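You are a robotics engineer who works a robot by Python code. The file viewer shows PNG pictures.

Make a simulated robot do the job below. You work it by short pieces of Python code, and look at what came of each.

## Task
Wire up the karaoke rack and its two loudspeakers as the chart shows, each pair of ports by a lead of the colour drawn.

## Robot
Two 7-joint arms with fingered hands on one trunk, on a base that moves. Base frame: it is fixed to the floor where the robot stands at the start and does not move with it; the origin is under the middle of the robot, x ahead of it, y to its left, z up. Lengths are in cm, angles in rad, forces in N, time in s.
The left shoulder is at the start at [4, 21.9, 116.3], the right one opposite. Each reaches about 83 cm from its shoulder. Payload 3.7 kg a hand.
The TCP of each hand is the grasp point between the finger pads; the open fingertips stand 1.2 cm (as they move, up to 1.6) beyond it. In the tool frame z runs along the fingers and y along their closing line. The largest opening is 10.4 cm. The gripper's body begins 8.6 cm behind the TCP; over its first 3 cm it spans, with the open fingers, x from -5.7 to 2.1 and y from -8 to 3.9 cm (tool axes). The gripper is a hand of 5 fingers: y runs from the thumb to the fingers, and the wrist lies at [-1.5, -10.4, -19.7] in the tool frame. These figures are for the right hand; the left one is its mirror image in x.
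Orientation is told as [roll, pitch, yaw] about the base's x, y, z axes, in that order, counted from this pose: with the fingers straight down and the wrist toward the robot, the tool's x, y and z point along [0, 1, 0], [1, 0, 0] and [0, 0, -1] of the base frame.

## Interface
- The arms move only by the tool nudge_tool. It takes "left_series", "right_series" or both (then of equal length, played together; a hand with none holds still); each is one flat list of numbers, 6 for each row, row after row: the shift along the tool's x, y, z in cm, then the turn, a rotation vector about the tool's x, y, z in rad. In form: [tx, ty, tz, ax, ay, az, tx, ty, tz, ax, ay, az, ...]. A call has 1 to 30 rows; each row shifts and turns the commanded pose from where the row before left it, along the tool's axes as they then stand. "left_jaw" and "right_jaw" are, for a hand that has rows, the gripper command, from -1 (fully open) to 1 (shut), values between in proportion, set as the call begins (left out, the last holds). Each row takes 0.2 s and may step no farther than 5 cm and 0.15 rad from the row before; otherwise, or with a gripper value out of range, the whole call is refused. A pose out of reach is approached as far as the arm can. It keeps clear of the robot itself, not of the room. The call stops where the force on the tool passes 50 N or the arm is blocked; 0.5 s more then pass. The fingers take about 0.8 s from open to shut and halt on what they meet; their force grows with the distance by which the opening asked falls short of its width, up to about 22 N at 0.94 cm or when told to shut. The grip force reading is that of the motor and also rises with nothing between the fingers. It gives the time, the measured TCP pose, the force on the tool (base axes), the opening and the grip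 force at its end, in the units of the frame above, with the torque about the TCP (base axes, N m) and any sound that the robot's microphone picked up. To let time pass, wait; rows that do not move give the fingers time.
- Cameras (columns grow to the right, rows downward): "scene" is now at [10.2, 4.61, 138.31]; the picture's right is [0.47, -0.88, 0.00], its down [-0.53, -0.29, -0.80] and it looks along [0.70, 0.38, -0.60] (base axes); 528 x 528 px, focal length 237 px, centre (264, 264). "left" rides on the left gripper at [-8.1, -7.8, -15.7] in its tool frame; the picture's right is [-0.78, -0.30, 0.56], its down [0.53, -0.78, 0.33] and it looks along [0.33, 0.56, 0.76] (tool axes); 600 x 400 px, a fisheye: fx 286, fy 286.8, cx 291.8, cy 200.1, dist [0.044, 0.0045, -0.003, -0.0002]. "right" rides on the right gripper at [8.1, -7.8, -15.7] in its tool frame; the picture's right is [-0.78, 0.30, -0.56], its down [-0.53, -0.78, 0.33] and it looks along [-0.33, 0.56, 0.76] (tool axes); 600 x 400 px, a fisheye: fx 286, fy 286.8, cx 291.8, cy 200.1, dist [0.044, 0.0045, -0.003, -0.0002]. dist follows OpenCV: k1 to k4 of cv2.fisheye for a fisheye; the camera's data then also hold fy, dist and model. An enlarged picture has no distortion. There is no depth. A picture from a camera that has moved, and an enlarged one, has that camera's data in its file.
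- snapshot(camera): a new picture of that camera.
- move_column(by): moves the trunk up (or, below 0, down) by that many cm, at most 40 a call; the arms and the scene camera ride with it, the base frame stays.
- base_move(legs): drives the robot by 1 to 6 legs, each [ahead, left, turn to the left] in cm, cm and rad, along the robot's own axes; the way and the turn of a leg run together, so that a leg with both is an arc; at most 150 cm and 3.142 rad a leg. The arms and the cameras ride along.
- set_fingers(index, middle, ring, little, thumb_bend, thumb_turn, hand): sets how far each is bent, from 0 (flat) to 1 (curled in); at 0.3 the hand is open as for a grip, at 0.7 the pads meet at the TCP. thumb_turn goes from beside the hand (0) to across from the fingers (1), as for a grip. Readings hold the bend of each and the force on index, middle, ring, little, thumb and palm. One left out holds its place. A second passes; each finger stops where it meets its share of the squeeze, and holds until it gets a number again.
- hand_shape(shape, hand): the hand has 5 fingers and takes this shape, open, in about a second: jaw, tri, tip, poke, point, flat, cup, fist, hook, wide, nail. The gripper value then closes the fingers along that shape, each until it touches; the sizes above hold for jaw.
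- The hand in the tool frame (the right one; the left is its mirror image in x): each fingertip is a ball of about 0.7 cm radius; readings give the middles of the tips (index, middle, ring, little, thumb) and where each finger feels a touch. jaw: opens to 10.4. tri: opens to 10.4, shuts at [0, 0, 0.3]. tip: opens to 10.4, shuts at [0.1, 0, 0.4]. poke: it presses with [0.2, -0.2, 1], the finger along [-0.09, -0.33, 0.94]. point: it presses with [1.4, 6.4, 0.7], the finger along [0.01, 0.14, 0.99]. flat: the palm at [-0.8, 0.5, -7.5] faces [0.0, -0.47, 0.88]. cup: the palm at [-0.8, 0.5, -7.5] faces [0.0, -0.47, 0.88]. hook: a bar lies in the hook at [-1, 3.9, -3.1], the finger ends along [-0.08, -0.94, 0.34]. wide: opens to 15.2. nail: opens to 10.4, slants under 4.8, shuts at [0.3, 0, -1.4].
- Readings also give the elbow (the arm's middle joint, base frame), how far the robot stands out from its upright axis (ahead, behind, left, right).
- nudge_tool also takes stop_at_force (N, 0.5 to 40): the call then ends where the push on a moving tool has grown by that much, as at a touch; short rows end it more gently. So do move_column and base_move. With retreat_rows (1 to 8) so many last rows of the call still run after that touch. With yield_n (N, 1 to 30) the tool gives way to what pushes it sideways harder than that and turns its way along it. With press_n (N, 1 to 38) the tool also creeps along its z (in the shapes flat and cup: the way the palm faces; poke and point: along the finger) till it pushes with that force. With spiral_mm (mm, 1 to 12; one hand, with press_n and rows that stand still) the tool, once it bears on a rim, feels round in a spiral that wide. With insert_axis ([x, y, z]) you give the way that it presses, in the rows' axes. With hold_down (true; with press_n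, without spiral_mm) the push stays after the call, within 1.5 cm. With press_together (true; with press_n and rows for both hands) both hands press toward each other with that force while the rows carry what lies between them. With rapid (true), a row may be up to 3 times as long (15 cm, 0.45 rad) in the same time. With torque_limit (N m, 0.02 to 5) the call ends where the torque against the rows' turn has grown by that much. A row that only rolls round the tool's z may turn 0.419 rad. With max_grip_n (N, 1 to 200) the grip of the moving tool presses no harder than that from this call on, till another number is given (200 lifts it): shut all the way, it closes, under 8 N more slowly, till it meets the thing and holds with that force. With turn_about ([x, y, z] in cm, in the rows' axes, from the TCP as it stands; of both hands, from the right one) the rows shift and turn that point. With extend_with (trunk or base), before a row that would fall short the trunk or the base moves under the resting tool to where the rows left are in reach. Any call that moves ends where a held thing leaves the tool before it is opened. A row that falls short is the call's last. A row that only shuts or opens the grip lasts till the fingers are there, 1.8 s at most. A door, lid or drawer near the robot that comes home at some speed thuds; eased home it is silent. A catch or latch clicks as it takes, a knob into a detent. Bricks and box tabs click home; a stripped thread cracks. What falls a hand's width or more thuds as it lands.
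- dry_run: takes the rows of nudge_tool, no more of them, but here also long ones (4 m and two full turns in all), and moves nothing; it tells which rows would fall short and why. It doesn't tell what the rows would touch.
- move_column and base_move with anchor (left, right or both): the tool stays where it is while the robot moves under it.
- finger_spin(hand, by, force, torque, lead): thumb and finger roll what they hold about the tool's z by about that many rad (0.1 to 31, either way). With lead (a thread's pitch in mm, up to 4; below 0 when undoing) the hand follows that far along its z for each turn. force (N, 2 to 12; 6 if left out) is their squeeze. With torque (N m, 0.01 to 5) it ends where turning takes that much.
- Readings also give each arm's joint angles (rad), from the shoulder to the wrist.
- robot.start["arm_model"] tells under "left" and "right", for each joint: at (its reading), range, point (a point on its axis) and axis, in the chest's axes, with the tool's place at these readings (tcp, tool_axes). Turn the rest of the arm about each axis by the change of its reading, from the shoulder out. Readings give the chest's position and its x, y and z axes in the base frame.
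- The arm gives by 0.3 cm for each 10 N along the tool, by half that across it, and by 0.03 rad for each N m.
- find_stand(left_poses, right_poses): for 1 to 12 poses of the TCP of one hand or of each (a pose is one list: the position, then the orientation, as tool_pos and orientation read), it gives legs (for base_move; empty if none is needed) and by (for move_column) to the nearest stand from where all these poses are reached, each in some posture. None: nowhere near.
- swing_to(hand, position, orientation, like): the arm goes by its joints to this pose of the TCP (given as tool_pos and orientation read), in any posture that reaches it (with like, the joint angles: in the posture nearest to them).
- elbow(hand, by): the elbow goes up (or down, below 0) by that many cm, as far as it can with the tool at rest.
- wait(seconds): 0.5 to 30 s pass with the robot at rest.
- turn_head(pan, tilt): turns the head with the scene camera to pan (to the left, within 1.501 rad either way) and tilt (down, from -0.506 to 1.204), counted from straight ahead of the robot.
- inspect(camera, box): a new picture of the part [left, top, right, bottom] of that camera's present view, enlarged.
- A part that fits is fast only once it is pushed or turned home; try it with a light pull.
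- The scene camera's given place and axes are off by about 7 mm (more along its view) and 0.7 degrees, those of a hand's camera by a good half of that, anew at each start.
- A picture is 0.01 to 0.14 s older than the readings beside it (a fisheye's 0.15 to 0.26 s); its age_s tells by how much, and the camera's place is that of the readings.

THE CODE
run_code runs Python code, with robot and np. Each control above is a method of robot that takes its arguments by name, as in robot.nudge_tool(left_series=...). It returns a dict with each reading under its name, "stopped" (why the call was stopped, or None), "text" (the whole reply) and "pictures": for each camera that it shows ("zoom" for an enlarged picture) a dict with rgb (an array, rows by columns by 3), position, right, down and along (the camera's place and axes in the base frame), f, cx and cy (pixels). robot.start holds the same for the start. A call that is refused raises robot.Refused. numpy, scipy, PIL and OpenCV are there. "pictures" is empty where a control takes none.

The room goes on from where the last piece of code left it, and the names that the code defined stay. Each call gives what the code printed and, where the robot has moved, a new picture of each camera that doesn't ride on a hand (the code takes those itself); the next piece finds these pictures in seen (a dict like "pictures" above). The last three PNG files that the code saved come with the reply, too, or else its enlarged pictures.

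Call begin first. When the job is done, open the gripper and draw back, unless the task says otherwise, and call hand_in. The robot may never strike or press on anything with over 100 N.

Request:
begin()

```text
The code runs in /workdir/runs/start0.
time_s: 0.0
left_tool_pos: [16.52, 24.38, 136.1]
left_orientation: [-0.001, -0.001, 0.0]
left_wrist_force: [-0.5, 0.3, -0.3]
left_torque: [0.0, 0.01, 0.01]
left_gripper_width: 10.35
left_finger_force: 0.1
left_shape: jaw
left_bend: [0.3, 0.3, 0.3, 0.3, 0.3, 0.97]
left_finger forces: [0.0, 0.1, 0.1, 0.0, 0.0, 0.0]
left_fingertips: [[-0.55, 5.85, 0.33], [1.15, 5.9, 0.47], [2.8, 5.96, -0.01], [4.36, 5.72, -1.84], [0.03, -5.85, 0.24]]
left_joint angles: [0.595, 2.374, 0.675, 1.85, -0.623, 1.752, -2.454]
left_elbow: [-8.13, 42.94, 137.12]
right_tool_pos: [35.64, 4.75, 133.48]
right_orientation: [-0.002, 0.0, 0.001]
right_wrist_force: [0.3, 0.5, -0.6]
right_torque: [0.04, -0.02, 0.05]
right_gripper_width: 10.36
right_finger_force: 0.1
right_shape: jaw
right_bend: [0.3, 0.3, 0.3, 0.3, 0.3, 0.97]
right_finger forces: [0.0, 0.0, 0.0, 0.0, 0.0, 0.0]
right_fingertips: [[0.69, 5.7, 0.24], [-1.14, 5.91, 0.35], [-2.8, 5.92, 0.01], [-4.25, 5.71, -1.91], [0.07, -5.89, 0.16]]
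right_joint angles: [2.503, 0.126, -1.405, 1.391, 1.82, -1.813, 1.319]
right_elbow: [22.72, -23.67, 141.92]
trunk travel left (down, up): [-40.0, 7.1]
robot x, y, heading: [-0.06, -0.33, -0.0]
stands out: [43.3, 34.5, 51.2, 30.3]
chest position: [0.09, 0.07, 116.27]
chest axes: [[1.0, 0.0, 0.0002], [0.0, 1.0, -0.0014], [-0.0002, 0.0014, 1.0]]
head pan, tilt: [0.492, 0.648]
at 0 s; pictures: scene
```

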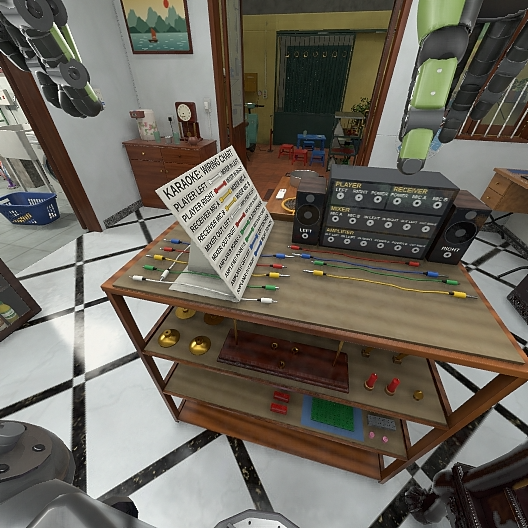

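```python
from PIL import Image
def save(p,name):
    Image.fromarray(p['rgb'] if isinstance(p,dict) else p).save(name)
print(robot.start.keys())
print(robot.start['arm_model'])
r=robot.inspect(camera='scene',box=[150,140,290,310]); z=r['pictures']['zoom']; print(z['rgb'].shape, {k:v for k,v in z.items() if k!='rgb'}); save(z,'a.png')
r=robot.inspect(camera='scene',box=[280,150,500,310]); save(r['pictures']['zoom'],'b.png')
r=robot.inspect(camera='scene',box=[110,210,310,320]); save(r['pictures']['zoom'],'c.png')
```

```text
dict_keys(['stopped', 'text', 'time_s', 'left_tool_pos', 'left_orientation', 'left_wrist_force', 'left_torque', 'left_gripper_width', 'left_finger_force', 'left_shape', 'left_bend', 'left_finger forces', 'left_fingertips', 'left_joint angles', 'left_elbow', 'right_tool_pos', 'right_orientation', 'right_wrist_force', 'right_torque', 'right_gripper_width', 'right_finger_force', 'right_shape', 'right_bend', 'right_finger forces', 'right_fingertips', 'right_joint angles', 'right_elbow', 'trunk travel left (down, up)', 'robot x, y, heading', 'stands out', 'chest position', 'chest axes', 'head pan, tilt', 'pictures', 'arm_model'])
{'left': {'at': [0.59533, 2.37382, 0.67544, 1.84953, -0.62256, 1.75179, -2.45358], 'range': [[-1.15192, 2.96706], [-0.40143, 2.56563], [-2.56563, 2.56563], [0.03491, 2.51327], [-2.86234, 2.86234], [-2.00713, 2.00713], [-3.00197, 3.00197]], 'point': [[4.02, 14.9, 0.08], [4.02, 21.75, 0.09], [0.18, 28.35, 5.77], [-7.97, 42.85, 20.61], [-3.85, 38.09, 27.83], [6.07, 25.65, 39.81], [9.39, 25.66, 35.42]], 'axis': [[0.0, -1.0, -0.0014], [0.8281, -0.0008, 0.5606], [0.4034, -0.6936, -0.5968], [0.8216, 0.5617, -0.0975], [-0.4983, 0.6244, -0.6015], [0.506, 0.7728, 0.383], [-0.6029, -0.0007, 0.7979]], 'slides': [False, False, False, False,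 False, False, False], 'tcp': [16.54, 24.17, 20.1], 'tool_axes': [[-0.0009, 1.0, 0.0003], [1.0, 0.0009, 0.0013], [0.0013, 0.0003, -1.0]]}, 'right': {'at': [2.50228, 0.12619, -1.40447, 1.39033, 1.82055, -1.81427, 1.31912], 'range': [[-1.15192, 2.96706], [-0.40143, 2.56563], [-2.56563, 2.56563], [0.03491, 2.51327], [-2.86234, 2.86234], [-2.00713, 2.00713], [-3.00197, 3.00197]], 'point': [[4.02, -15.23, 0.04], [4.02, -22.08, 0.03], [9.66, -23.29, 7.6], [22.68, -24.15, 25.67], [24.32, -15.95, 30.34], [25.29, 2.76, 37.1], [28.6, 2.76, 32.71]], 'axis': [[0.0, -1.0, -0.0014], [0.8024, 0.0008, -0.5968], [0.592, -0.1269, 0.7959], [-0.8038, -0.165, 0.5716], [0.0485, 0.9394, 0.3393], [0.7732, -0.2503, 0.5827], [0.602, 0.0008, -0.7985]], 'slides': [False, False, False, False, False, False, False], 'tcp': [35.74, 4.28, 17.38], 'tool_axes': [[0.0006, 1.0, 0.0014], [1.0, -0.0006, 0.0003], [0.0003, 0.0014, -1.0]]}}
(528, 528, 3) {'position': array([ 10.2 ,   4.61, 138.31]), 'right': array([ 0.4728, -0.8812,  0.0013]), 'down': array([-0.5316, -0.2864, -0.7971]), 'along': array([ 0.7028,  0.3761, -0.6038]), 'f': 735.4, 'cx': 400.7, 'cy': 385.1, 'age_s': 0.119}
at 0 s; pictures: a.png, b.png, c.png
```

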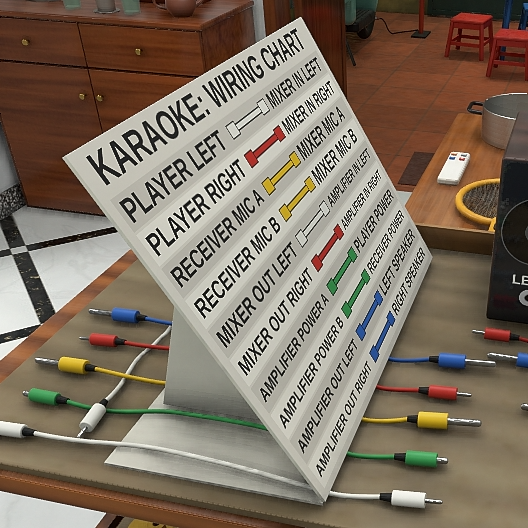

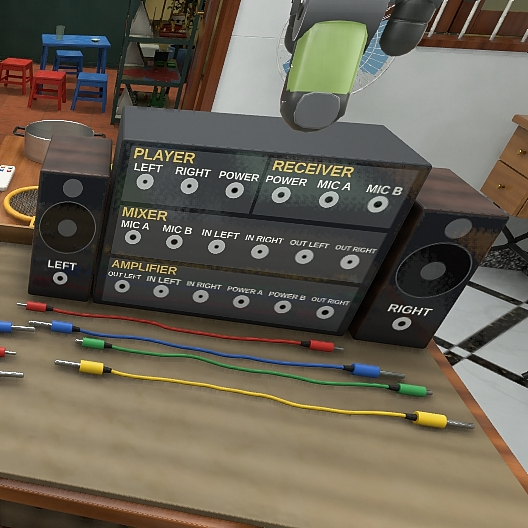

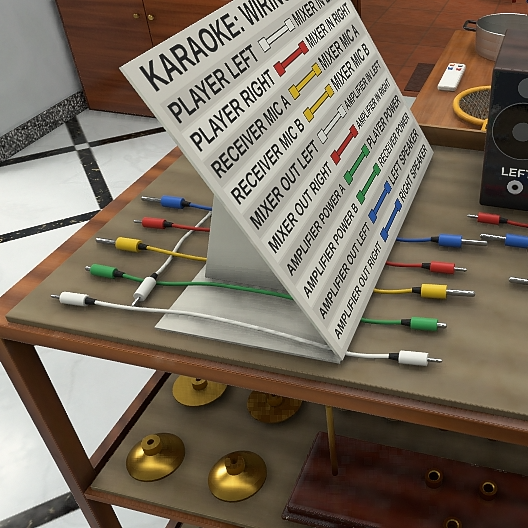

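```python
import time, cv2
from scipy.spatial.transform import Rotation as Rot
np.set_printoptions(precision=2,suppress=True,linewidth=150)
def ray(p,u,v):
    if p.get('model') and 'fish' in str(p.get('model')):
        K=np.array([[p['f'],0,p['cx']],[0,p.get('fy',p['f']),p['cy']],[0,0,1.]])
        x,y=cv2.fisheye.undistortPoints(np.array([[[u,v]]],float),K,np.array(p['dist'],float)).ravel()
    else:
        x=(u-p['cx'])/p['f']; y=(v-p['cy'])/p.get('fy',p['f'])
    d=x*np.array(p['right'])+y*np.array(p['down'])+np.array(p['along'])
    return np.array(p['position'],float), d/np.linalg.norm(d)
def onz(p,u,v,z):
    o,d=ray(p,u,v); return o+d*(z-o[2])/d[2]
def proj(p,X):
    X=np.atleast_2d(X)-np.array(p['position'])
    c=np.stack([X@p['right'],X@p['down'],X@p['along']],1)
    if p.get('model') and 'fish' in str(p.get('model')):
        r=np.hypot(c[:,0],c[:,1]); th=np.arctan2(r,c[:,2]); k=p['dist']
        td=th*(1+k[0]*th**2+k[1]*th**4+k[2]*th**6+k[3]*th**8)
        s=td/np.maximum(r,1e-9)
        o=np.stack([p['f']*c[:,0]*s+p['cx'],p.get('fy',p['f'])*c[:,1]*s+p['cy']],1)
    else:
        o=np.stack([p['f']*c[:,0]/c[:,2]+p['cx'],p.get('fy',p['f'])*c[:,1]/c[:,2]+p['cy']],1)
    return o.squeeze()
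def tri(rays):
    A=np.zeros((3,3));b=np.zeros(3)
    for o,d in rays:
        M=np.eye(3)-np.outer(d,d);A+=M;b+=M@o
    X=np.linalg.solve(A,b)
    return X,[float(np.linalg.norm(np.cross(X-o,d))) for o,d in rays]
S0=robot.start['pictures']['scene']
for c in ['left','right']:
    r=robot.snapshot(camera=c); p=r['pictures'][c]; print({k:v for k,v in p.items() if k!='rgb'}); save(p,c+'.png')
for uv in [(103,287),(527,365),(185,207),(465,262)]:
    print([onz(S0,*uv,z) for z in (75,85)])
r=robot.inspect(camera='scene',box=[130,230,250,310]); save(r['pictures']['zoom'],'c.png')
```

```text
{'position': array([  8.66,  16.6 , 151.89]), 'right': array([-0.3 , -0.78, -0.55]), 'down': array([-0.78,  0.53, -0.34]), 'along': array([ 0.56,  0.33, -0.76]), 'f': 286.0, 'cx': 291.8, 'cy': 200.1, 'fy': 286.8, 'dist': array([ 0.04,  0.  , -0.  , -0.  ]), 'model': 'fisheye', 'age_s': 0.205}
{'position': array([ 27.84,  12.76, 149.48]), 'right': array([ 0.3 , -0.78,  0.56]), 'down': array([-0.78, -0.54, -0.33]), 'along': array([ 0.56, -0.33, -0.76]), 'f': 286.0, 'cx': 291.8, 'cy': 200.1, 'fy': 286.8, 'dist': array([ 0.04,  0.  , -0.  , -0.  ]), 'model': 'fisheye', 'age_s': 0.228}
[array([40.8 , 92.54, 75.  ]), array([35.97, 78.65, 85.  ])]
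[array([ 77.46, -44.08,  75.  ]), array([ 66.84, -36.39,  85.  ])]
[array([113.53, 118.07,  75.  ]), array([ 97.21, 100.15,  85.  ])]
[array([127.97, -34.64,  75.  ]), array([109.37, -28.44,  85.  ])]
at 0 s; pictures: left.png, right.png, c.png
```

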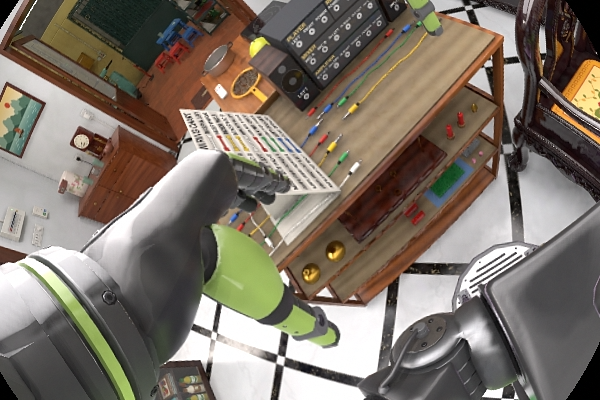

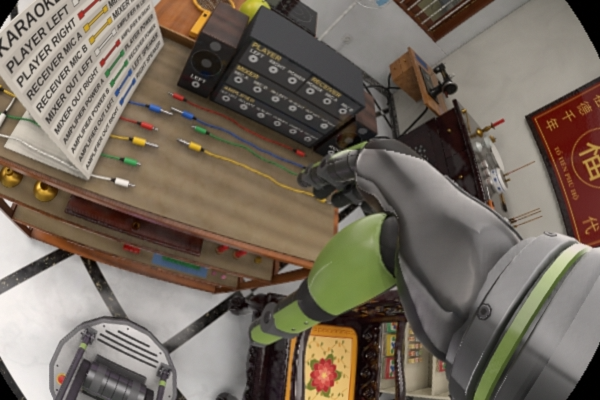

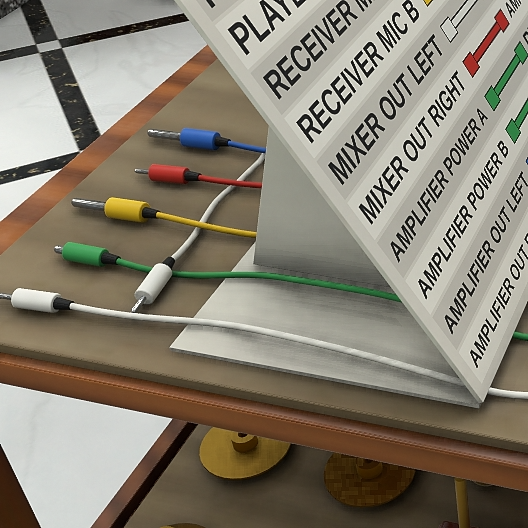

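```python
L0=robot.snapshot(camera='left')['pictures']['left'];R0=robot.snapshot(camera='right')['pictures']['right']
for n,s,l,rr in [('yellow',(318,273),(352,109),(196,146)),('white',(266,300),(355,166),(122,182)),('LEFT spk',(305,236),(301,99),(199,84))]:
    print(n,tri([ray(S0,*s),ray(L0,*l),ray(R0,*rr)]))
r=robot.inspect(camera='right',box=[0,0,200,200]); save(r['pictures']['zoom'],'a.png')
r=robot.inspect(camera='left',box=[170,90,380,260]); save(r['pictures']['zoom'],'b.png')
r=robot.inspect(camera='scene',box=[225,230,325,310]); save(r['pictures']['zoom'],'c.png')
```

```text
yellow (array([64.83, 15.56, 94.5 ]), [0.39923627299525133, 0.41291771896251106, 0.391699889652496])
white (array([47.61, 23.28, 95.55]), [0.690211990538872, 0.6030179046642482, 0.42164197362254685])
LEFT spk (array([79.2 , 25.19, 96.61]), [0.44648903292245884, 0.8153906059073851, 1.1242666588033978])
at 0 s; pictures: a.png, b.png, c.png
```

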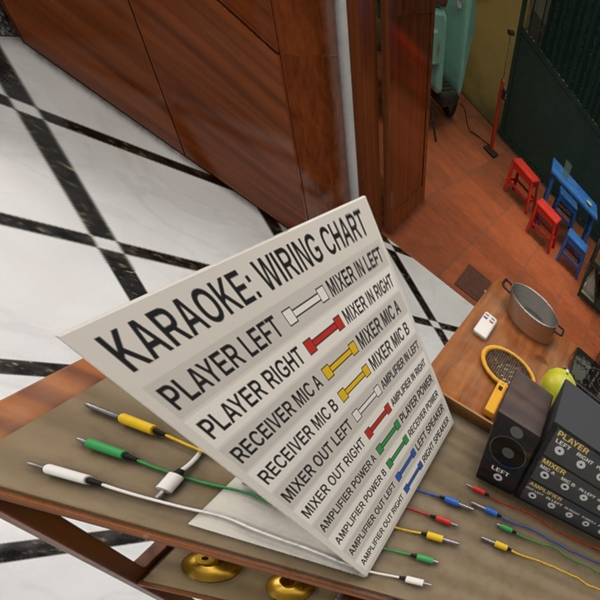

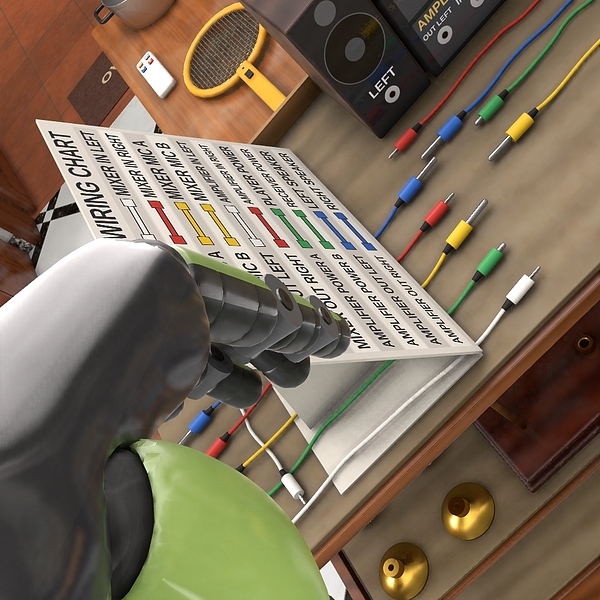

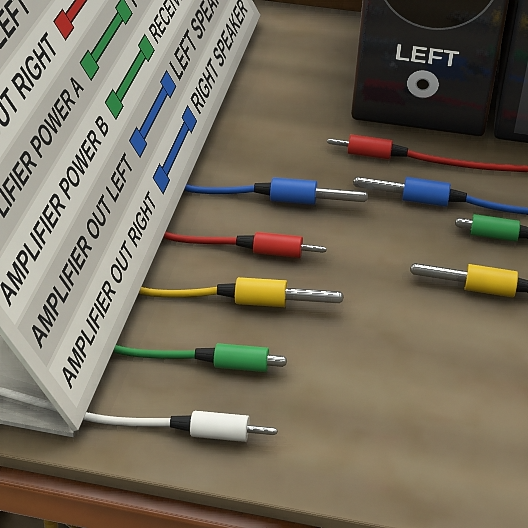

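```python
Z=93.7
for n,uv in [('FL corner',(103,287)),('front R',(527,365)),('front mid',(300,327)),('right edge back',(464,263)),('spkL bl',(292,243)),('spkR br',(458,265)),('rack bl',(322,246)),('rack br',(424,259)),('chart near bottom',(239,302)),('chart far bottom',(274,228)),('blue L',(176,242)),('white L',(138,278)),('white R',(266,300)),('yel1',(318,273)),('yel2',(459,295))]:
    print(n,onz(S0,*uv,Z))
print('chart top near',tri([ray(S0,156,190),ray(R0,0,0)]))
r=robot.turn_head(pan=0.0,tilt=0.7); S1=r['pictures']['scene'] if r['pictures'] else None
print(r['text'])
```

```text
FL corner [31.76 66.57 93.7 ]
front R [ 57.6 -29.7  93.7]
front mid [44.83 13.69 93.7 ]
right edge back [ 92.4 -22.7  93.7]
spkL bl [77.65 29.5  93.7 ]
spkR br [ 90.27 -20.93  93.7 ]
rack bl [80.79 19.57 93.7 ]
rack br [ 88.86 -11.62  93.7 ]
chart near bottom [44.8 30.4 93.7]
chart far bottom [84.49 39.96 93.7 ]
blue L [58.7  66.04 93.7 ]
white L [38.94 61.3  93.7 ]
white R [48.72 24.62 93.7 ]
yel1 [65.83 16.17 93.7 ]
yel2 [ 74.71 -19.81  93.7 ]
chart top near (array([ 52.13,  59.12, 115.47]), [0.7706439184734226, 0.7706439184734347])
time_s: 1.3
left_tool_pos: [16.52, 24.38, 136.13]
left_orientation: [-0.002, -0.001, 0.002]
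left_wrist_force: [-1.1, 0.0, 0.6]
left_torque: [0.01, -0.02, 0.01]
left_gripper_width: 10.35
left_finger_force: 0.2
left_shape: jaw
left_bend: [0.3, 0.3, 0.3, 0.3, 0.3, 0.97]
left_finger forces: [0.0, 0.0, 0.1, 0.0, 0.0, 0.0]
left_fingertips: [[-0.55, 5.85, 0.33], [1.15, 5.9, 0.47], [2.8, 5.96, -0.01], [4.36, 5.72, -1.84], [0.03, -5.85, 0.24]]
left_joint angles: [0.595, 2.374, 0.675, 1.848, -0.621, 1.752, -2.454]
left_elbow: [-8.13, 42.94, 137.12]
right_tool_pos: [35.61, 4.76, 133.46]
right_orientation: [-0.002, 0.0, 0.001]
right_wrist_force: [-0.4, -0.7, -0.2]
right_torque: [0.0, 0.01, 0.05]
right_gripper_width: 10.36
right_finger_force: 0.1
right_shape: jaw
right_bend: [0.3, 0.3, 0.3, 0.3, 0.3, 0.97]
right_finger forces: [0.0, 0.0, 0.0, 0.0, 0.1, 0.0]
right_fingertips: [[0.69, 5.7, 0.24], [-1.14, 5.91, 0.35], [-2.8, 5.92, 0.01], [-4.25, 5.71, -1.91], [0.07, -5.89, 0.16]]
right_joint angles: [2.503, 0.126, -1.405, 1.391, 1.82, -1.815, 1.319]
right_elbow: [22.72, -23.67, 141.92]
trunk travel left (down, up): [-40.0, 7.1]
robot x, y, heading: [-0.06, -0.33, -0.0]
stands out: [43.3, 34.5, 51.2, 30.3]
chest position: [0.09, 0.07, 116.27]
chest axes: [[1.0, 0.0, 0.0002], [0.0, 1.0, -0.0014], [-0.0002, 0.0014, 1.0]]
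head pan, tilt: [0.0, 0.7]
at 1 s; pictures: scene
```

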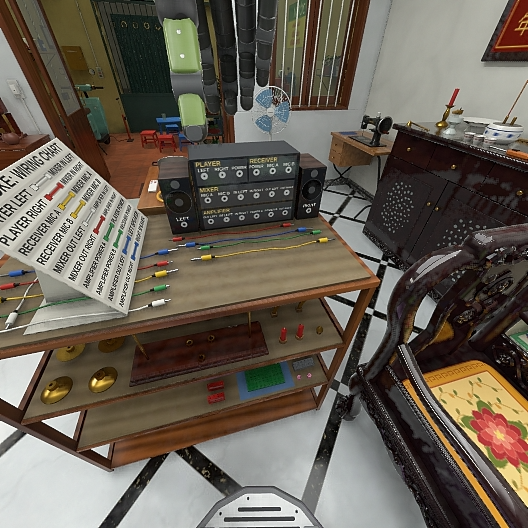

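```python
S1=seen['scene']
print({k:v for k,v in S1.items() if k!='rgb'})
TH=0.26
U=np.array([np.cos(TH),np.sin(TH),0]);V=np.array([-np.sin(TH),np.cos(TH),0]);W=np.array([0,0,1.])
def uvz(X): return np.array([X@U,X@V,X[2]])
r=robot.turn_head(pan=-0.7,tilt=1.1); S2=robot.snapshot(camera='scene')['pictures']['scene']; save(S2,'a.png')
print(uvz(onz(S1,345,415,0)),uvz(onz(S1,320,410,0)),uvz(onz(S1,112,470,0)), uvz(onz(S1,380,280,Z)))
print(onz(S1,260,487,25),onz(S1,260,487,35))
```

```text
{'position': array([ 11.1 ,   0.2 , 137.85]), 'right': array([ 0., -1.,  0.]), 'down': array([-0.64, -0.  , -0.77]), 'along': array([ 0.77, -0.  , -0.64]), 'f': 236.8, 'cx': 264.0, 'cy': 264.0, 'age_s': 0.117}
[ 41.84 -54.26   0.  ] [ 47.27 -42.81   0.  ] [48.97 56.86  0.  ] [ 47.12 -44.6   93.7 ]
[24.28  1.44 25.  ] [23.12  1.33 35.  ]
at 3 s; pictures: scene, a.png
```

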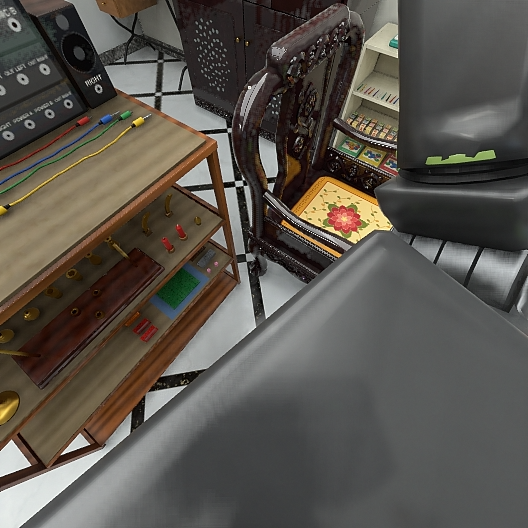

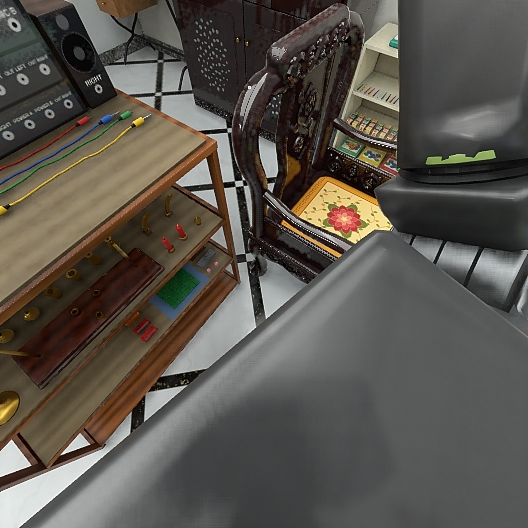

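```python
R00=np.array([[0,1,0],[1,0,0],[0,0,-1.]])
def o2R(o): return Rot.from_euler('xyz',o).as_matrix()@R00
def R2o(R): return Rot.from_matrix(R@R00.T).as_euler('xyz')
last=dict(robot.start)
def call(name,**k):
    global last
    r=getattr(robot,name)(**k)
    if 'left_tool_pos' in r or 'right_tool_pos' in r:
        last={**last,**r}
    if r.get('stopped'): print('STOPPED',name,r['stopped'])
    return r
def pose(h): return np.array(last[h+'_tool_pos'],float), o2R(last[h+'_orientation'])
def snap(c): return robot.snapshot(camera=c)['pictures'][c]
def zoom(c,box): return robot.inspect(camera=c,box=[int(round(b)) for b in box])['pictures']['zoom']
r=call('turn_head',pan=0.0,tilt=0.0)
ims=[]
for sh in ['tri','tip','nail']:
    r=call('hand_shape',shape=sh,hand='right')
    for j in [-1,0,0.4,0.7,1]:
        r=call('nudge_tool',right_series=[0]*6,right_jaw=j,max_grip_n=5)
        print(sh,j,r['right_gripper_width'],r['right_bend'],r['right_fingertips'])
        if j==0.7: ims.append(np.hstack([snap('scene')['rgb'][:400],snap('right')['rgb']]))
save(np.vstack(ims),'a.png')
print(r['text'])
```

```text
tri -1 10.21 [0.31, 0.3, 0.95, 0.96, 0.3, 0.97] [[0.87, 5.73, 0.28], [-0.9, 5.92, 0.33], [-2.54, -0.69, -5.51], [-3.63, -0.87, -6.17], [-0.06, -6.07, 0.25]]
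tri 0 5.14 [0.5, 0.5, 0.95, 0.96, 0.5, 1.0] [[0.91, 3.32, 0.43], [-0.82, 3.3, 0.45], [-2.54, -0.69, -5.51], [-3.58, -0.76, -6.16], [-0.07, -3.37, 0.23]]
tri 0.4 3.07 [0.58, 0.58, 0.95, 0.96, 0.58, 1.0] [[0.98, 2.29, 0.44], [-0.86, 2.36, 0.38], [-2.56, -0.74, -5.64], [-3.58, -0.83, -6.16], [-0.03, -2.37, 0.33]]
tri 0.7 1.69 [0.64, 0.65, 0.95, 0.96, 0.64, 1.0] [[0.85, 1.49, 0.42], [-0.86, 1.43, 0.31], [-2.56, -0.74, -5.64], [-3.58, -0.83, -6.16], [-0.01, -1.51, 0.19]]
tri 1 0.0 [0.7, 0.71, 0.97, 0.98, 0.7, 1.0] [[0.83, 0.44, 0.48], [-0.85, 0.44, 0.33], [-2.5, -0.65, -5.73], [-3.59, -0.77, -6.42], [0.0, -0.42, 0.33]]
tip -1 9.23 [0.31, 0.93, 0.95, 0.96, 0.33, 0.97] [[0.09, 5.83, 0.2], [-0.89, -0.38, -4.71], [-2.43, -0.7, -5.56], [-3.69, -0.82, -6.2], [0.02, -5.84, 0.19]]
tip 0 5.12 [0.5, 0.93, 0.95, 0.96, 0.52, 1.0] [[0.04, 3.3, 0.42], [-0.89, -0.38, -4.71], [-2.43, -0.7, -5.56], [-3.69, -0.82, -6.2], [0.01, -3.51, 0.35]]
tip 0.4 3.27 [0.58, 0.93, 0.95, 0.96, 0.58, 1.0] [[0.01, 2.2, 0.35], [-0.89, -0.38, -4.71], [-2.41, -0.76, -5.5], [-3.69, -0.82, -6.2], [0.0, -2.38, 0.29]]
tip 0.7 1.51 [0.64, 0.93, 0.95, 0.96, 0.65, 1.0] [[0.05, 1.41, 0.39], [-0.89, -0.38, -4.71], [-2.54, -0.68, -5.61], [-3.56, -0.83, -6.19], [-0.07, -1.54, 0.35]]
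tip 1 0.0 [0.7, 0.94, 0.96, 0.97, 0.7, 1.0] [[0.19, 0.18, 0.42], [-0.91, -0.35, -4.76], [-2.53, -0.68, -5.69], [-3.73, -0.87, -6.31], [0.0, -0.79, 0.26]]
nail -1 9.69 [0.3, 0.93, 0.95, 0.96, 0.35, 0.98] [[0.05, 5.81, 0.36], [-0.98, -0.39, -4.72], [-2.49, -0.76, -5.62], [-3.66, -0.74, -6.21], [-0.01, -5.87, 0.1]]
nail 0 5.38 [0.59, 0.94, 0.96, 0.97, 0.39, 1.0] [[0.07, 3.05, -1.0], [-0.92, -0.38, -4.95], [-2.47, -0.73, -5.73], [-3.53, -0.77, -6.25], [0.01, -3.09, -1.08]]
nail 0.4 3.12 [0.7, 0.93, 0.95, 0.96, 0.5, 1.0] [[0.24, 2.29, -1.42], [-0.87, -0.33, -4.71], [-2.53, -0.73, -5.5], [-3.62, -0.8, -6.2], [0.2, -2.24, -1.56]]
nail 0.7 1.6 [0.73, 0.93, 0.95, 0.96, 0.5, 1.0] [[0.32, 1.47, -1.43], [-0.88, -0.4, -4.81], [-2.48, -0.62, -5.59], [-3.62, -0.8, -6.2], [0.32, -1.64, -1.55]]
nail 1 0.0 [0.76, 0.93, 0.95, 0.96, 0.5, 1.0] [[0.36, 0.45, -1.31], [-0.87, -0.36, -4.69], [-2.55, -0.73, -5.54], [-3.62, -0.83, -6.06], [0.37, -0.84, -1.56]]
time_s: 27.5
left_tool_pos: [16.51, 24.37, 136.13]
left_orientation: [-0.002, -0.001, 0.0]
left_wrist_force: [-0.1, 0.6, 0.3]
left_mean force: [0.07, 0.18, 0.21]
left_torque: [0.01, 0.01, 0.0]
left_gripper_width: 10.35
left_finger_force: 0.1
left_shape: jaw
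left_bend: [0.3, 0.3, 0.3, 0.3, 0.3, 0.97]
left_finger forces: [0.0, 0.0, 0.0, 0.0, 0.0, 0.1]
left_fingertips: [[-0.55, 5.85, 0.33], [1.15, 5.9, 0.47], [2.8, 5.96, -0.01], [4.36, 5.72, -1.84], [0.03, -5.85, 0.24]]
left_joint angles: [0.595, 2.374, 0.675, 1.848, -0.621, 1.752, -2.454]
left_elbow: [-8.13, 42.94, 137.12]
right_tool_pos: [35.78, 4.47, 133.61]
right_orientation: [-0.002, 0.0, 0.001]
right_wrist_force: [-0.2, 0.2, -1.1]
right_mean force: [0.2, 0.25, 0.18]
right_torque: [0.03, -0.01, -0.04]
right_gripper_width: 0.0
right_finger_force: 2.9
right_shape: nail
right_bend: [0.76, 0.93, 0.95, 0.96, 0.5, 1.0]
right_finger forces: [0.0, 0.0, 0.0, 0.1, 0.1, 0.1]
right_fingertips: [[0.36, 0.45, -1.31], [-0.87, -0.36, -4.69], [-2.55, -0.73, -5.54], [-3.62, -0.83, -6.06], [0.37, -0.84, -1.56]]
right_joint angles: [2.501, 0.129, -1.405, 1.393, 1.82, -1.815, 1.316]
right_elbow: [22.8, -24.32, 141.85]
right joints allow a turn about the tool's z of: [0.873, -2.269]
trunk travel left (down, up): [-40.0, 7.1]
robot x, y, heading: [-0.06, -0.33, -0.0]
stands out: [40.7, 34.5, 51.2, 30.4]
chest position: [0.09, 0.07, 116.27]
chest axes: [[1.0, 0.0, 0.0002], [0.0, 1.0, -0.0014], [-0.0002, 0.0014, 1.0]]
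head pan, tilt: [-0.002, 0.0]
at 28 s; pictures: scene, a.png
```

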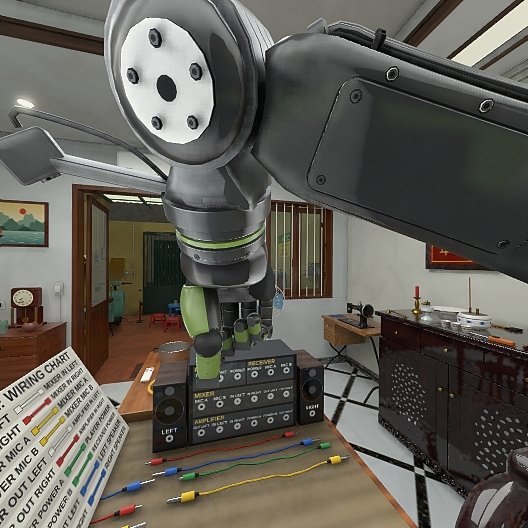

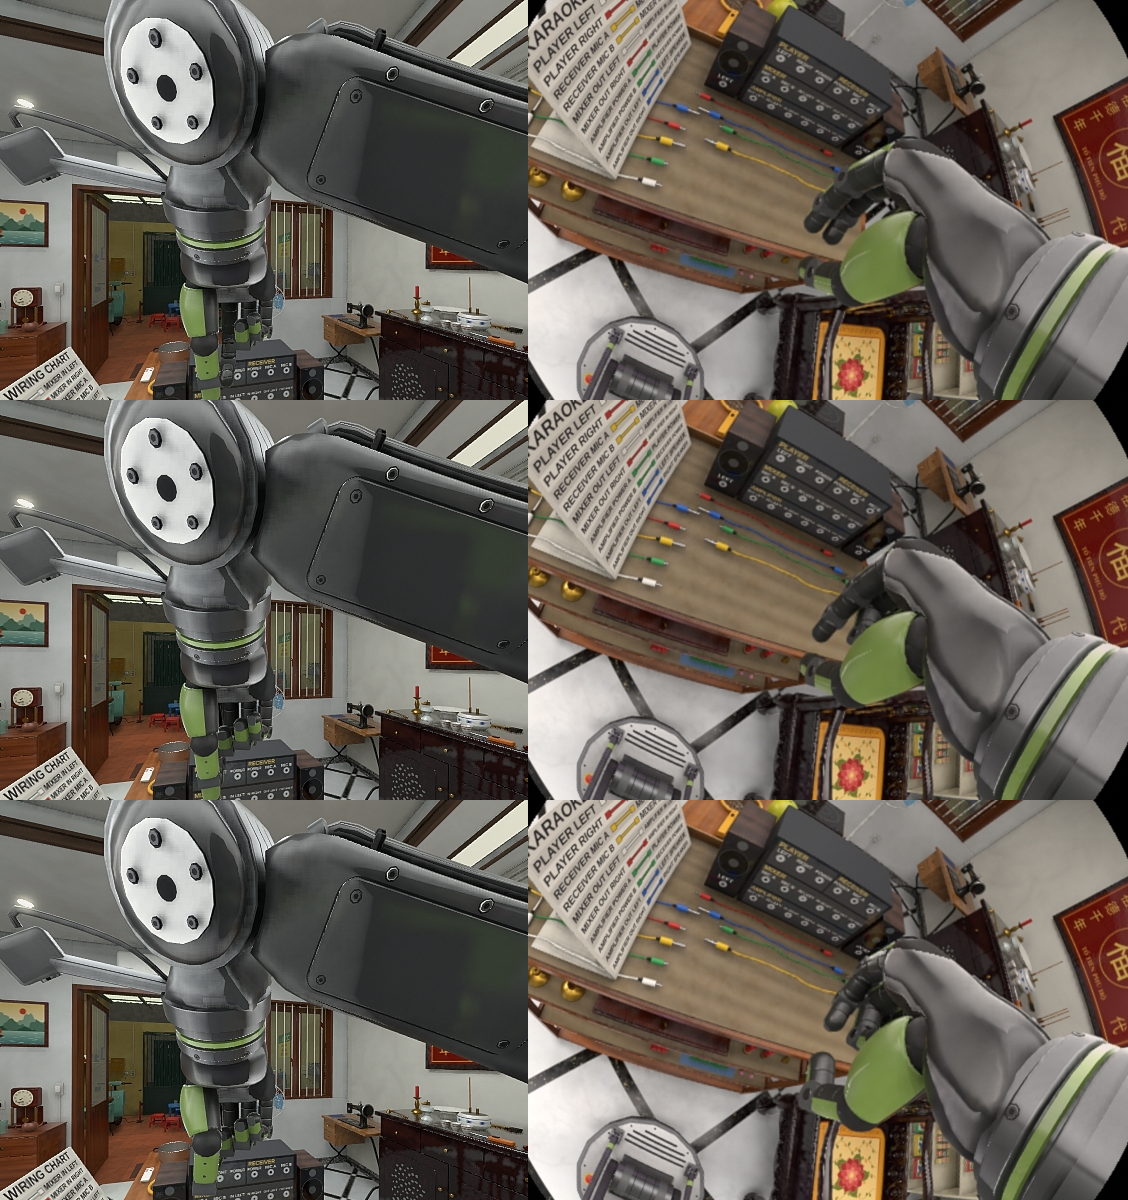

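```python
def rows_to(p0,R0,p1,R1,step=3.0,astep=0.12,n=None):
    rv=Rot.from_matrix(R0.T@R1).as_rotvec()
    if n is None: n=max(1,int(np.ceil(max(np.linalg.norm(p1-p0)/step,np.linalg.norm(rv)/astep))))
    rows=[];R=R0.copy();dp=(p1-p0)/n;dR=Rot.from_rotvec(rv/n).as_matrix()
    for i in range(n):
        rows.append(list(R.T@dp)+list(rv/n));R=R@dR
    return rows
def flat(rows): return [float(x) for r in rows for x in r]
def goto(h,p1,R1=None,step=3.0,astep=0.12,jaw=None,**k):
    p0,R0=pose(h)
    if R1 is None:R1=R0
    rows=rows_to(p0,R0,np.array(p1,float),R1,step,astep)
    for i in range(0,len(rows),30):
        kw={h+'_series':flat(rows[i:i+30]),**k}
        if jaw is not None: kw[h+'_jaw']=jaw
        r=call('nudge_tool',**kw)
        if r.get('stopped'): break
    return r
def dry(h,ps):
    p0,R0=pose(h);rows=[]
    for p1,R1 in ps:
        rows+=rows_to(p0,R0,np.array(p1,float),R1,n=1);p0,R0=np.array(p1,float),R1
    return robot.dry_run(**{h+'_series':flat(rows)})
call('hand_shape',shape='tip',hand='right')
p,R=pose('right')
r=goto('right',[38,0,134],R,jaw=0.65)
p,R=pose('right'); print(p,r['right_fingertips'])
s=snap('scene'); c=proj(s,p+[0,0,4]); z=zoom('scene',[c[0]-100,c[1]-100,c[0]+100,c[1]+100])
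im=z['rgb'].copy()
for x in range(-6,4,1):
    for zz in range(-12,2,1):
        q=proj(z,p+R@np.array([x,2,zz])); cv2.circle(im,(int(q[0]),int(q[1])),2 if x and zz else 3,(255,0,0) if x%5 and zz%5 else (255,255,0),-1)
save(cv2.resize(im,None,fx=1.8,fy=1.8),'a.png')
```

```text
[ 38.06  -0.06 133.94] [[0.08, 2.23, 0.43], [-0.87, -0.36, -4.69], [-2.55, -0.73, -5.54], [-3.6, -0.85, -6.19], [-0.05, -2.69, 0.26]]
at 30 s; pictures: scene, a.png
```

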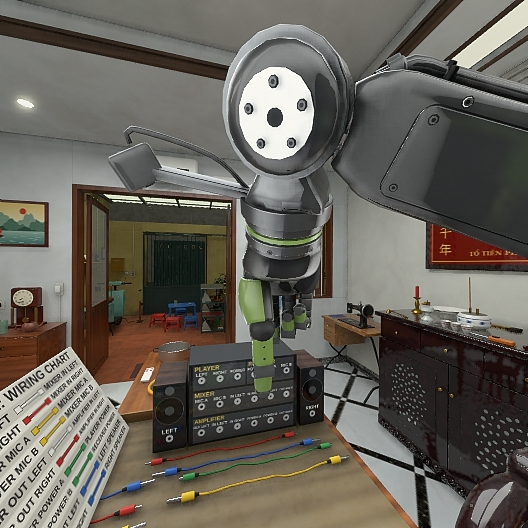

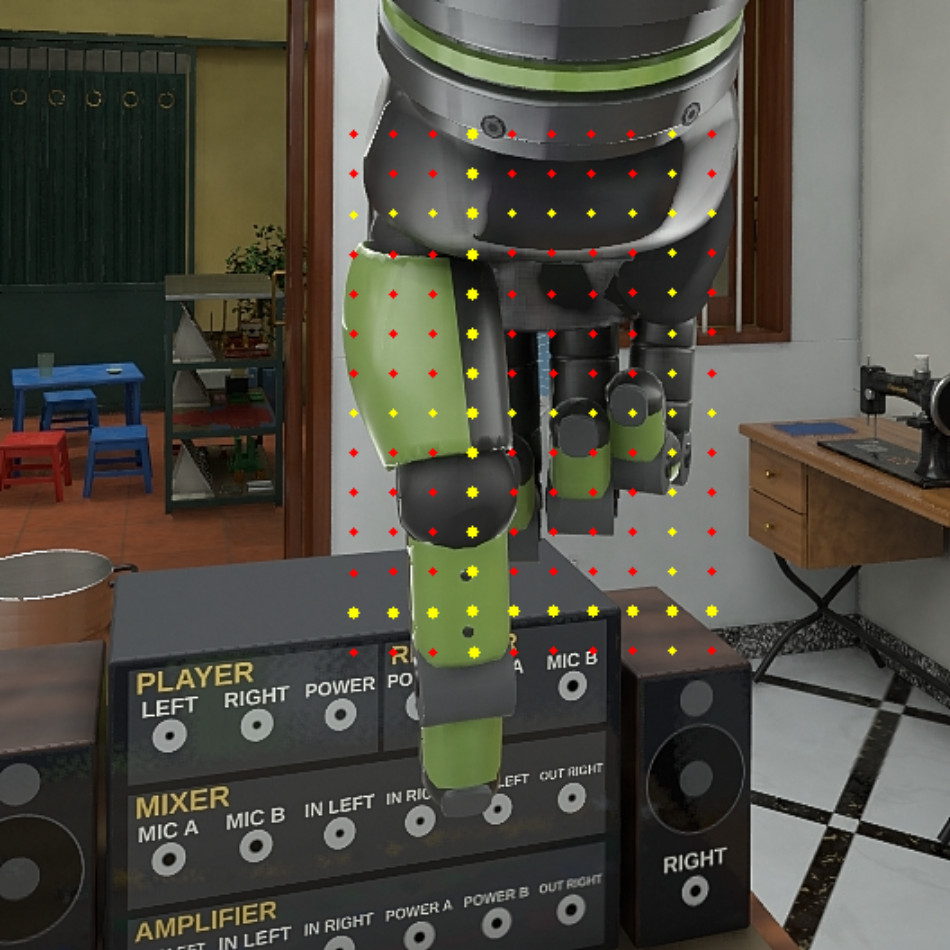

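```python
print({k:v for k,v in s.items() if k!='rgb'})
p,R=pose('right')
r=goto('right',[40,0,s['position'][2]-3],R)
r=call('wait',seconds=1)
p,R=pose('right'); print(p,r['right_fingertips'],r['right_gripper_width'])
s=snap('scene'); c=proj(s,p+[0,0,4]); z=zoom('scene',[c[0]-80,c[1]-80,c[0]+80,c[1]+80])
im=z['rgb'].copy()
for x in range(-6,4,1):
    for zz in range(-12,2,1):
        q=proj(z,p+R@np.array([x,0,zz])); cv2.circle(im,(int(q[0]),int(q[1])),1 if x and zz else 2,(255,0,0) if x%5 and zz%5 else (255,255,0),-1)
for t in r['right_fingertips']:
    q=proj(z,p+R@np.array(t)); cv2.circle(im,(int(q[0]),int(q[1])),4,(0,255,255),1)
save(cv2.resize(im,None,fx=1.8,fy=1.8),'a.png')
l=snap('left'); c=proj(l,p+[0,0,4]); print(c); save(l,'b.png')
```

```text
{'position': array([ 11.78,   0.22, 144.76]), 'right': array([-0., -1.,  0.]), 'down': array([ 0., -0., -1.]), 'along': array([ 1., -0.,  0.]), 'f': 236.8, 'cx': 264.0, 'cy': 264.0, 'age_s': 0.116}
[ 39.94   0.32 141.87] [[-0.06, 1.52, 0.42], [-0.87, -0.36, -4.69], [-2.58, -0.72, -5.61], [-3.6, -0.85, -6.19], [0.02, -1.72, 0.32]] 1.78
[ 361.88 -120.22]
at 32 s; pictures: scene, a.png, b.png
```

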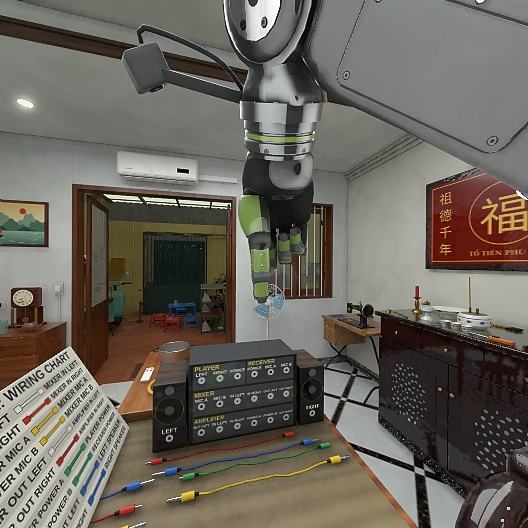

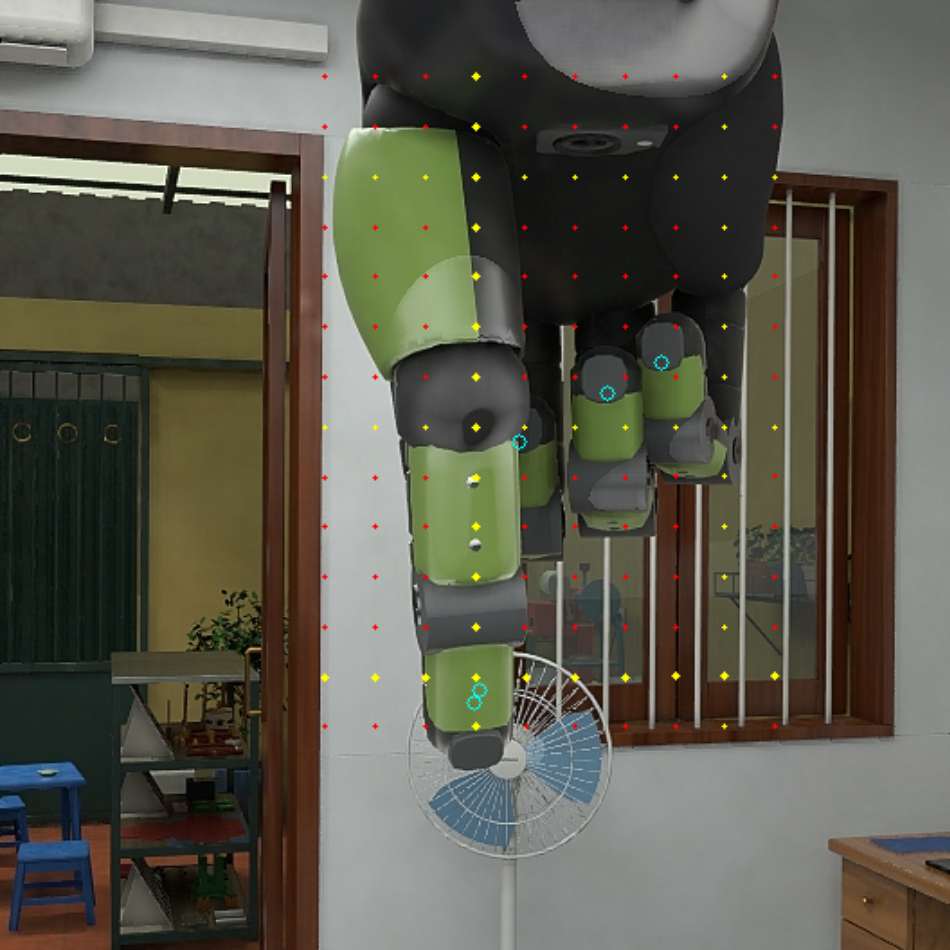

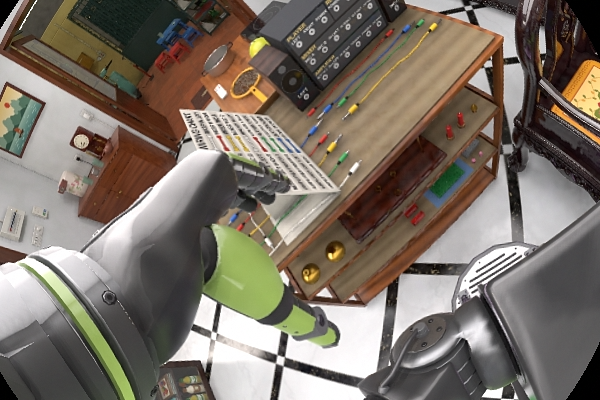

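```python
X,e=tri([ray(S0,232,146),ray(L0,180,109)]); print('chart top far',uvz(X),e)
X,e=tri([ray(S0,330,179),ray(L0,289,35),ray(R0,248,33)]); print('rack top left',uvz(X),e)
print('chair top',uvz(onz(S2,300,30,100)),uvz(onz(S1,470,235,100)))
call('turn_head',pan=0.0,tilt=0.65)
r=call('base_move',legs=[[0,0,0.26],[14,-8,0]])
print(r['text'])
```

```text
chart top far [ 82.94  28.48 123.96] [0.02409157587528959, 0.024091575875295024]
rack top left [ 74.48  -1.   119.88] [0.876524284144665, 1.7201661036827145, 1.7463226965856045]
chair top [ 56.11 -98.55 100.  ] [ 51.65 -75.68 100.  ]
time_s: 36.5
left_tool_pos: [25.49, 23.66, 136.28]
left_orientation: [-0.002, -0.001, 0.257]
left_wrist_force: [-0.1, 0.0, -0.3]
left_torque: [-0.02, 0.01, -0.03]
left_gripper_width: 10.35
left_finger_force: 0.0
left_shape: jaw
left_bend: [0.3, 0.3, 0.3, 0.3, 0.3, 0.97]
left_finger forces: [0.0, 0.0, 0.0, 0.0, 0.1, 0.0]
left_fingertips: [[-0.55, 5.85, 0.33], [1.15, 5.9, 0.47], [2.8, 5.96, -0.01], [4.36, 5.72, -1.84], [0.03, -5.85, 0.24]]
left_joint angles: [0.593, 2.375, 0.675, 1.847, -0.623, 1.752, -2.456]
left_elbow: [-3.14, 35.51, 136.93]
right_tool_pos: [54.3, 6.08, 141.87]
right_orientation: [-0.002, 0.0, 0.255]
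right_wrist_force: [0.4, 0.4, 1.4]
right_torque: [0.03, 0.0, 0.01]
right_gripper_width: 1.78
right_finger_force: 0.0
right_shape: tip
right_bend: [0.63, 0.93, 0.95, 0.96, 0.64, 1.0]
right_finger forces: [0.0, 0.0, 0.0, 0.0, 0.1, 0.1]
right_fingertips: [[-0.06, 1.52, 0.42], [-0.87, -0.36, -4.69], [-2.58, -0.72, -5.61], [-3.6, -0.85, -6.19], [0.02, -1.72, 0.32]]
right_joint angles: [2.585, 0.084, -1.477, 0.962, 1.812, -1.878, 0.932]
right_elbow: [41.25, -20.76, 143.29]
trunk travel left (down, up): [-39.9, 7.2]
robot x, y, heading: [15.51, -4.22, 0.257]
stands out: [44.3, 34.5, 51.1, 29.5]
chest position: [15.66, -4.05, 116.21]
chest axes: [[0.9676, 0.2523, -0.0006], [-0.2523, 0.9676, -0.0005], [0.0004, 0.0006, 1.0]]
head pan, tilt: [0.0, 0.649]
at 36 s; pictures: scene
```

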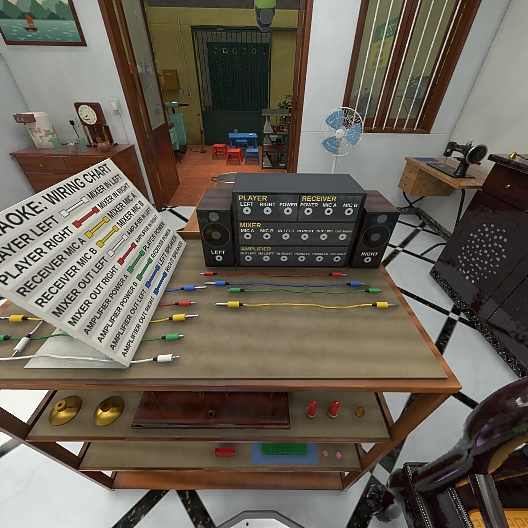

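```python
AM=robot.start['arm_model']
def fk(h,q,pts=False):
    m=AM[h];R=np.eye(3);t=np.zeros(3);P=[];A=[]
    for i in range(7):
        a=np.array(m['axis'][i]);a=a/np.linalg.norm(a);p=np.array(m['point'][i])
        P.append(R@p+t);A.append(R@a)
        Ri=Rot.from_rotvec(a*(q[i]-m['at'][i])).as_matrix()
        t=t+R@(p-Ri@p);R=R@Ri
    C=np.array(last['chest axes']).T;c=np.array(last['chest position'])
    tp=C@(R@np.array(m['tcp'])+t)+c;TR=C@R@np.array(m['tool_axes']).T
    if pts: return tp,TR,np.array(P)@C.T+c,np.array(A)@C.T
    return tp,TR
for h in ['left','right']:
    tp,TR,P,A=fk(h,last[h+'_joint angles'],True); print(tp,pose(h)[0],Rot.from_matrix(TR.T@pose(h)[1]).magnitude(),P[3],last[h+'_elbow'])
def T(u,v,z): return u*U+v*V+z*W
AL=np.radians(33)
def Rplug(h,a,al=None,roll=0):
    # a: direction of the pin (base frame)
    al=AL if al is None else al
    a=np.array(a,float);a/=np.linalg.norm(a);up=W-a*(a@W);up/=np.linalg.norm(up)
    up=Rot.from_rotvec(a*roll).apply(up)
    x=np.cos(al)*a+np.sin(al)*up;z=np.sin(al)*a-np.cos(al)*up
    if h=='left':x=-x
    return np.stack([x,np.cross(z,x),z],1)
def ik(h,p,R,q0,it=80):
    q=np.array(q0,float);rg=np.array(AM[h]['range'])
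    for _ in range(it):
        tp,TR,P,A=fk(h,q,True)
        e=np.r_[(p-tp)/30,Rot.from_matrix(R@TR.T).as_rotvec()]
        if np.linalg.norm(e)<1e-3: return q
        J=np.vstack([np.cross(A,tp-P).T/30,A.T])
        dq=J.T@np.linalg.solve(J@J.T+1e-3*np.eye(6),e);n=np.abs(dq).max()
        q=np.clip(q+dq*min(1,0.4/n),rg[:,0],rg[:,1])
    return None
def margin(h,q):
    rg=np.array(AM[h]['range']);return np.minimum(q-rg[:,0],rg[:,1]-q).min()
rng=np.random.default_rng(0)
def iks(h,p,R,n=40):
    rg=np.array(AM[h]['range']);out=[]
    for i in range(n):
        q=ik(h,p,R,rng.uniform(rg[:,0],rg[:,1]))
        if q is not None: out.append(q)
    return sorted(out,key=lambda q:-margin(h,q))
for nm,h,p,a in [('R ins mid','right',T(80,-18,97),U),('R pick','right',T(66,0,94.5),V),('L ins','left',T(80,-18,97),U),('L pick','left',T(66,-36,94.5),-V),('R ins right','right',T(80,-39,97),U),('L ins left','left',T(80,4,97),U)]:
    print(nm)
    for q in iks(h,p,Rplug(h,a),24)[:6]:
        print('  ',q,round(margin(h,q),2),uvz(fk(h,q,True)[2][3]))
```

```text
[ 25.62  23.55 136.33] [ 25.49  23.66 136.28] 0.0030542918380961764 [ -2.81  35.4  136.85] [-3.14, 35.51, 136.93]
[ 54.37   5.9  141.89] [ 54.3    6.08 141.87] 0.002552390727124919 [ 41.4  -20.88 143.31] [41.25, -20.76, 143.29]
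R ins mid
   [ 1.81 -0.03 -2.2   1.04 -1.81  1.49 -0.3 ] 0.37 [ 49.02 -27.62 122.7 ]
   [ 1.45  0.07 -1.47  1.04  0.61 -1.83  2.61] 0.18 [ 49.56 -30.39 112.55]
   [ 0.96 -0.4  -0.16  1.04 -0.92 -1.71  1.88] 0.0 [ 42.94 -17.47 101.09]
   [ 1.3   0.03 -1.17  1.04 -2.86  1.9  -0.69] 0.0 [ 48.78 -29.32 108.37]
   [ 1.3   0.03 -1.17  1.04 -2.86  1.9  -0.69] 0.0 [ 48.78 -29.32 108.37]
   [ 0.96 -0.4  -0.16  1.04  2.23  1.71 -1.27] 0.0 [ 42.94 -17.47 101.08]
R pick
   [ 1.2   0.36 -1.32  1.76  0.69 -1.11  1.6 ] 0.76 [ 46.47 -39.56 105.82]
   [ 1.28  0.38 -1.41  1.76  0.72 -1.06  1.67] 0.76 [ 46.98 -39.98 107.81]
   [ 1.73  0.33 -1.96  1.76 -2.34  0.73 -1.05] 0.52 [ 48.33 -38.6  120.33]
   [ 1.77  0.31 -2.01  1.76 -2.34  0.7  -1.  ] 0.52 [ 48.29 -38.12 121.48]
   [ 1.87  0.26 -2.14  1.76  0.78 -0.62  2.28] 0.42 [ 48.01 -36.57 124.4 ]
   [ 2.09  0.07 -2.44  1.76  0.59 -0.42  2.76] 0.13 [ 46.34 -31.02 130.6 ]
L ins
L pick
   [ 1.76 -0.32 -2.06  1.14 -2.03  0.67 -1.03] 0.08 [ 47.37   2.05 120.99]
   [ 0.93 -0.4  -0.88  1.14  0.18 -1.22  1.27] 0.0 [ 41.78  -0.12 100.12]
   [ 0.93 -0.4  -0.88  1.14  0.18 -1.22  1.27] 0.0 [ 41.78  -0.12 100.12]
R ins right
   [ 1.65  0.6  -1.82  1.35 -2.3   1.53 -0.54] 0.48 [ 45.22 -46.37 117.83]
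   [ 1.59  0.61 -1.72  1.35 -2.36  1.57 -0.58] 0.44 [ 45.13 -46.59 116.4 ]
   [ 0.86 -0.12  0.1   1.35 -0.78 -1.57  1.48] 0.28 [ 43.19 -26.65  97.16]
   [ 0.86 -0.14  0.13  1.35  2.33  1.55 -1.68] 0.26 [ 43.17 -26.    97.27]
   [ 1.92  0.47 -2.31  1.35  1.16 -1.28  2.76] 0.24 [ 45.63 -43.17 124.87]
   [ 0.97  0.34 -0.56  1.35 -0.11 -1.79  1.94] 0.22 [ 43.81 -39.76 100.45]
L ins left
   [ 1.77  0.08 -2.08  1.12 -1.95  1.55 -0.31] 0.46 [ 49.53  14.58 121.64]
   [ 1.81  0.06 -2.15  1.12 -1.88  1.51 -0.29] 0.42 [ 49.37  13.99 122.59]
   [ 1.57  0.15 -1.7   1.12 -2.31  1.74 -0.43] 0.26 [ 49.89  16.43 115.96]
   [ 1.71  0.11 -1.96  1.12  1.09 -1.61  2.8 ] 0.2 [ 49.74  15.38 119.98]
   [ 0.98 -0.19 -0.43  1.12  2.55  1.84 -1.18] 0.17 [ 44.88   6.84 100.45]
   [ 1.03 -0.1  -0.59  1.12 -0.39 -1.89  2.06] 0.12 [ 45.95   9.32 101.42]
at 36 s; pictures: none, as the robot has not moved
```

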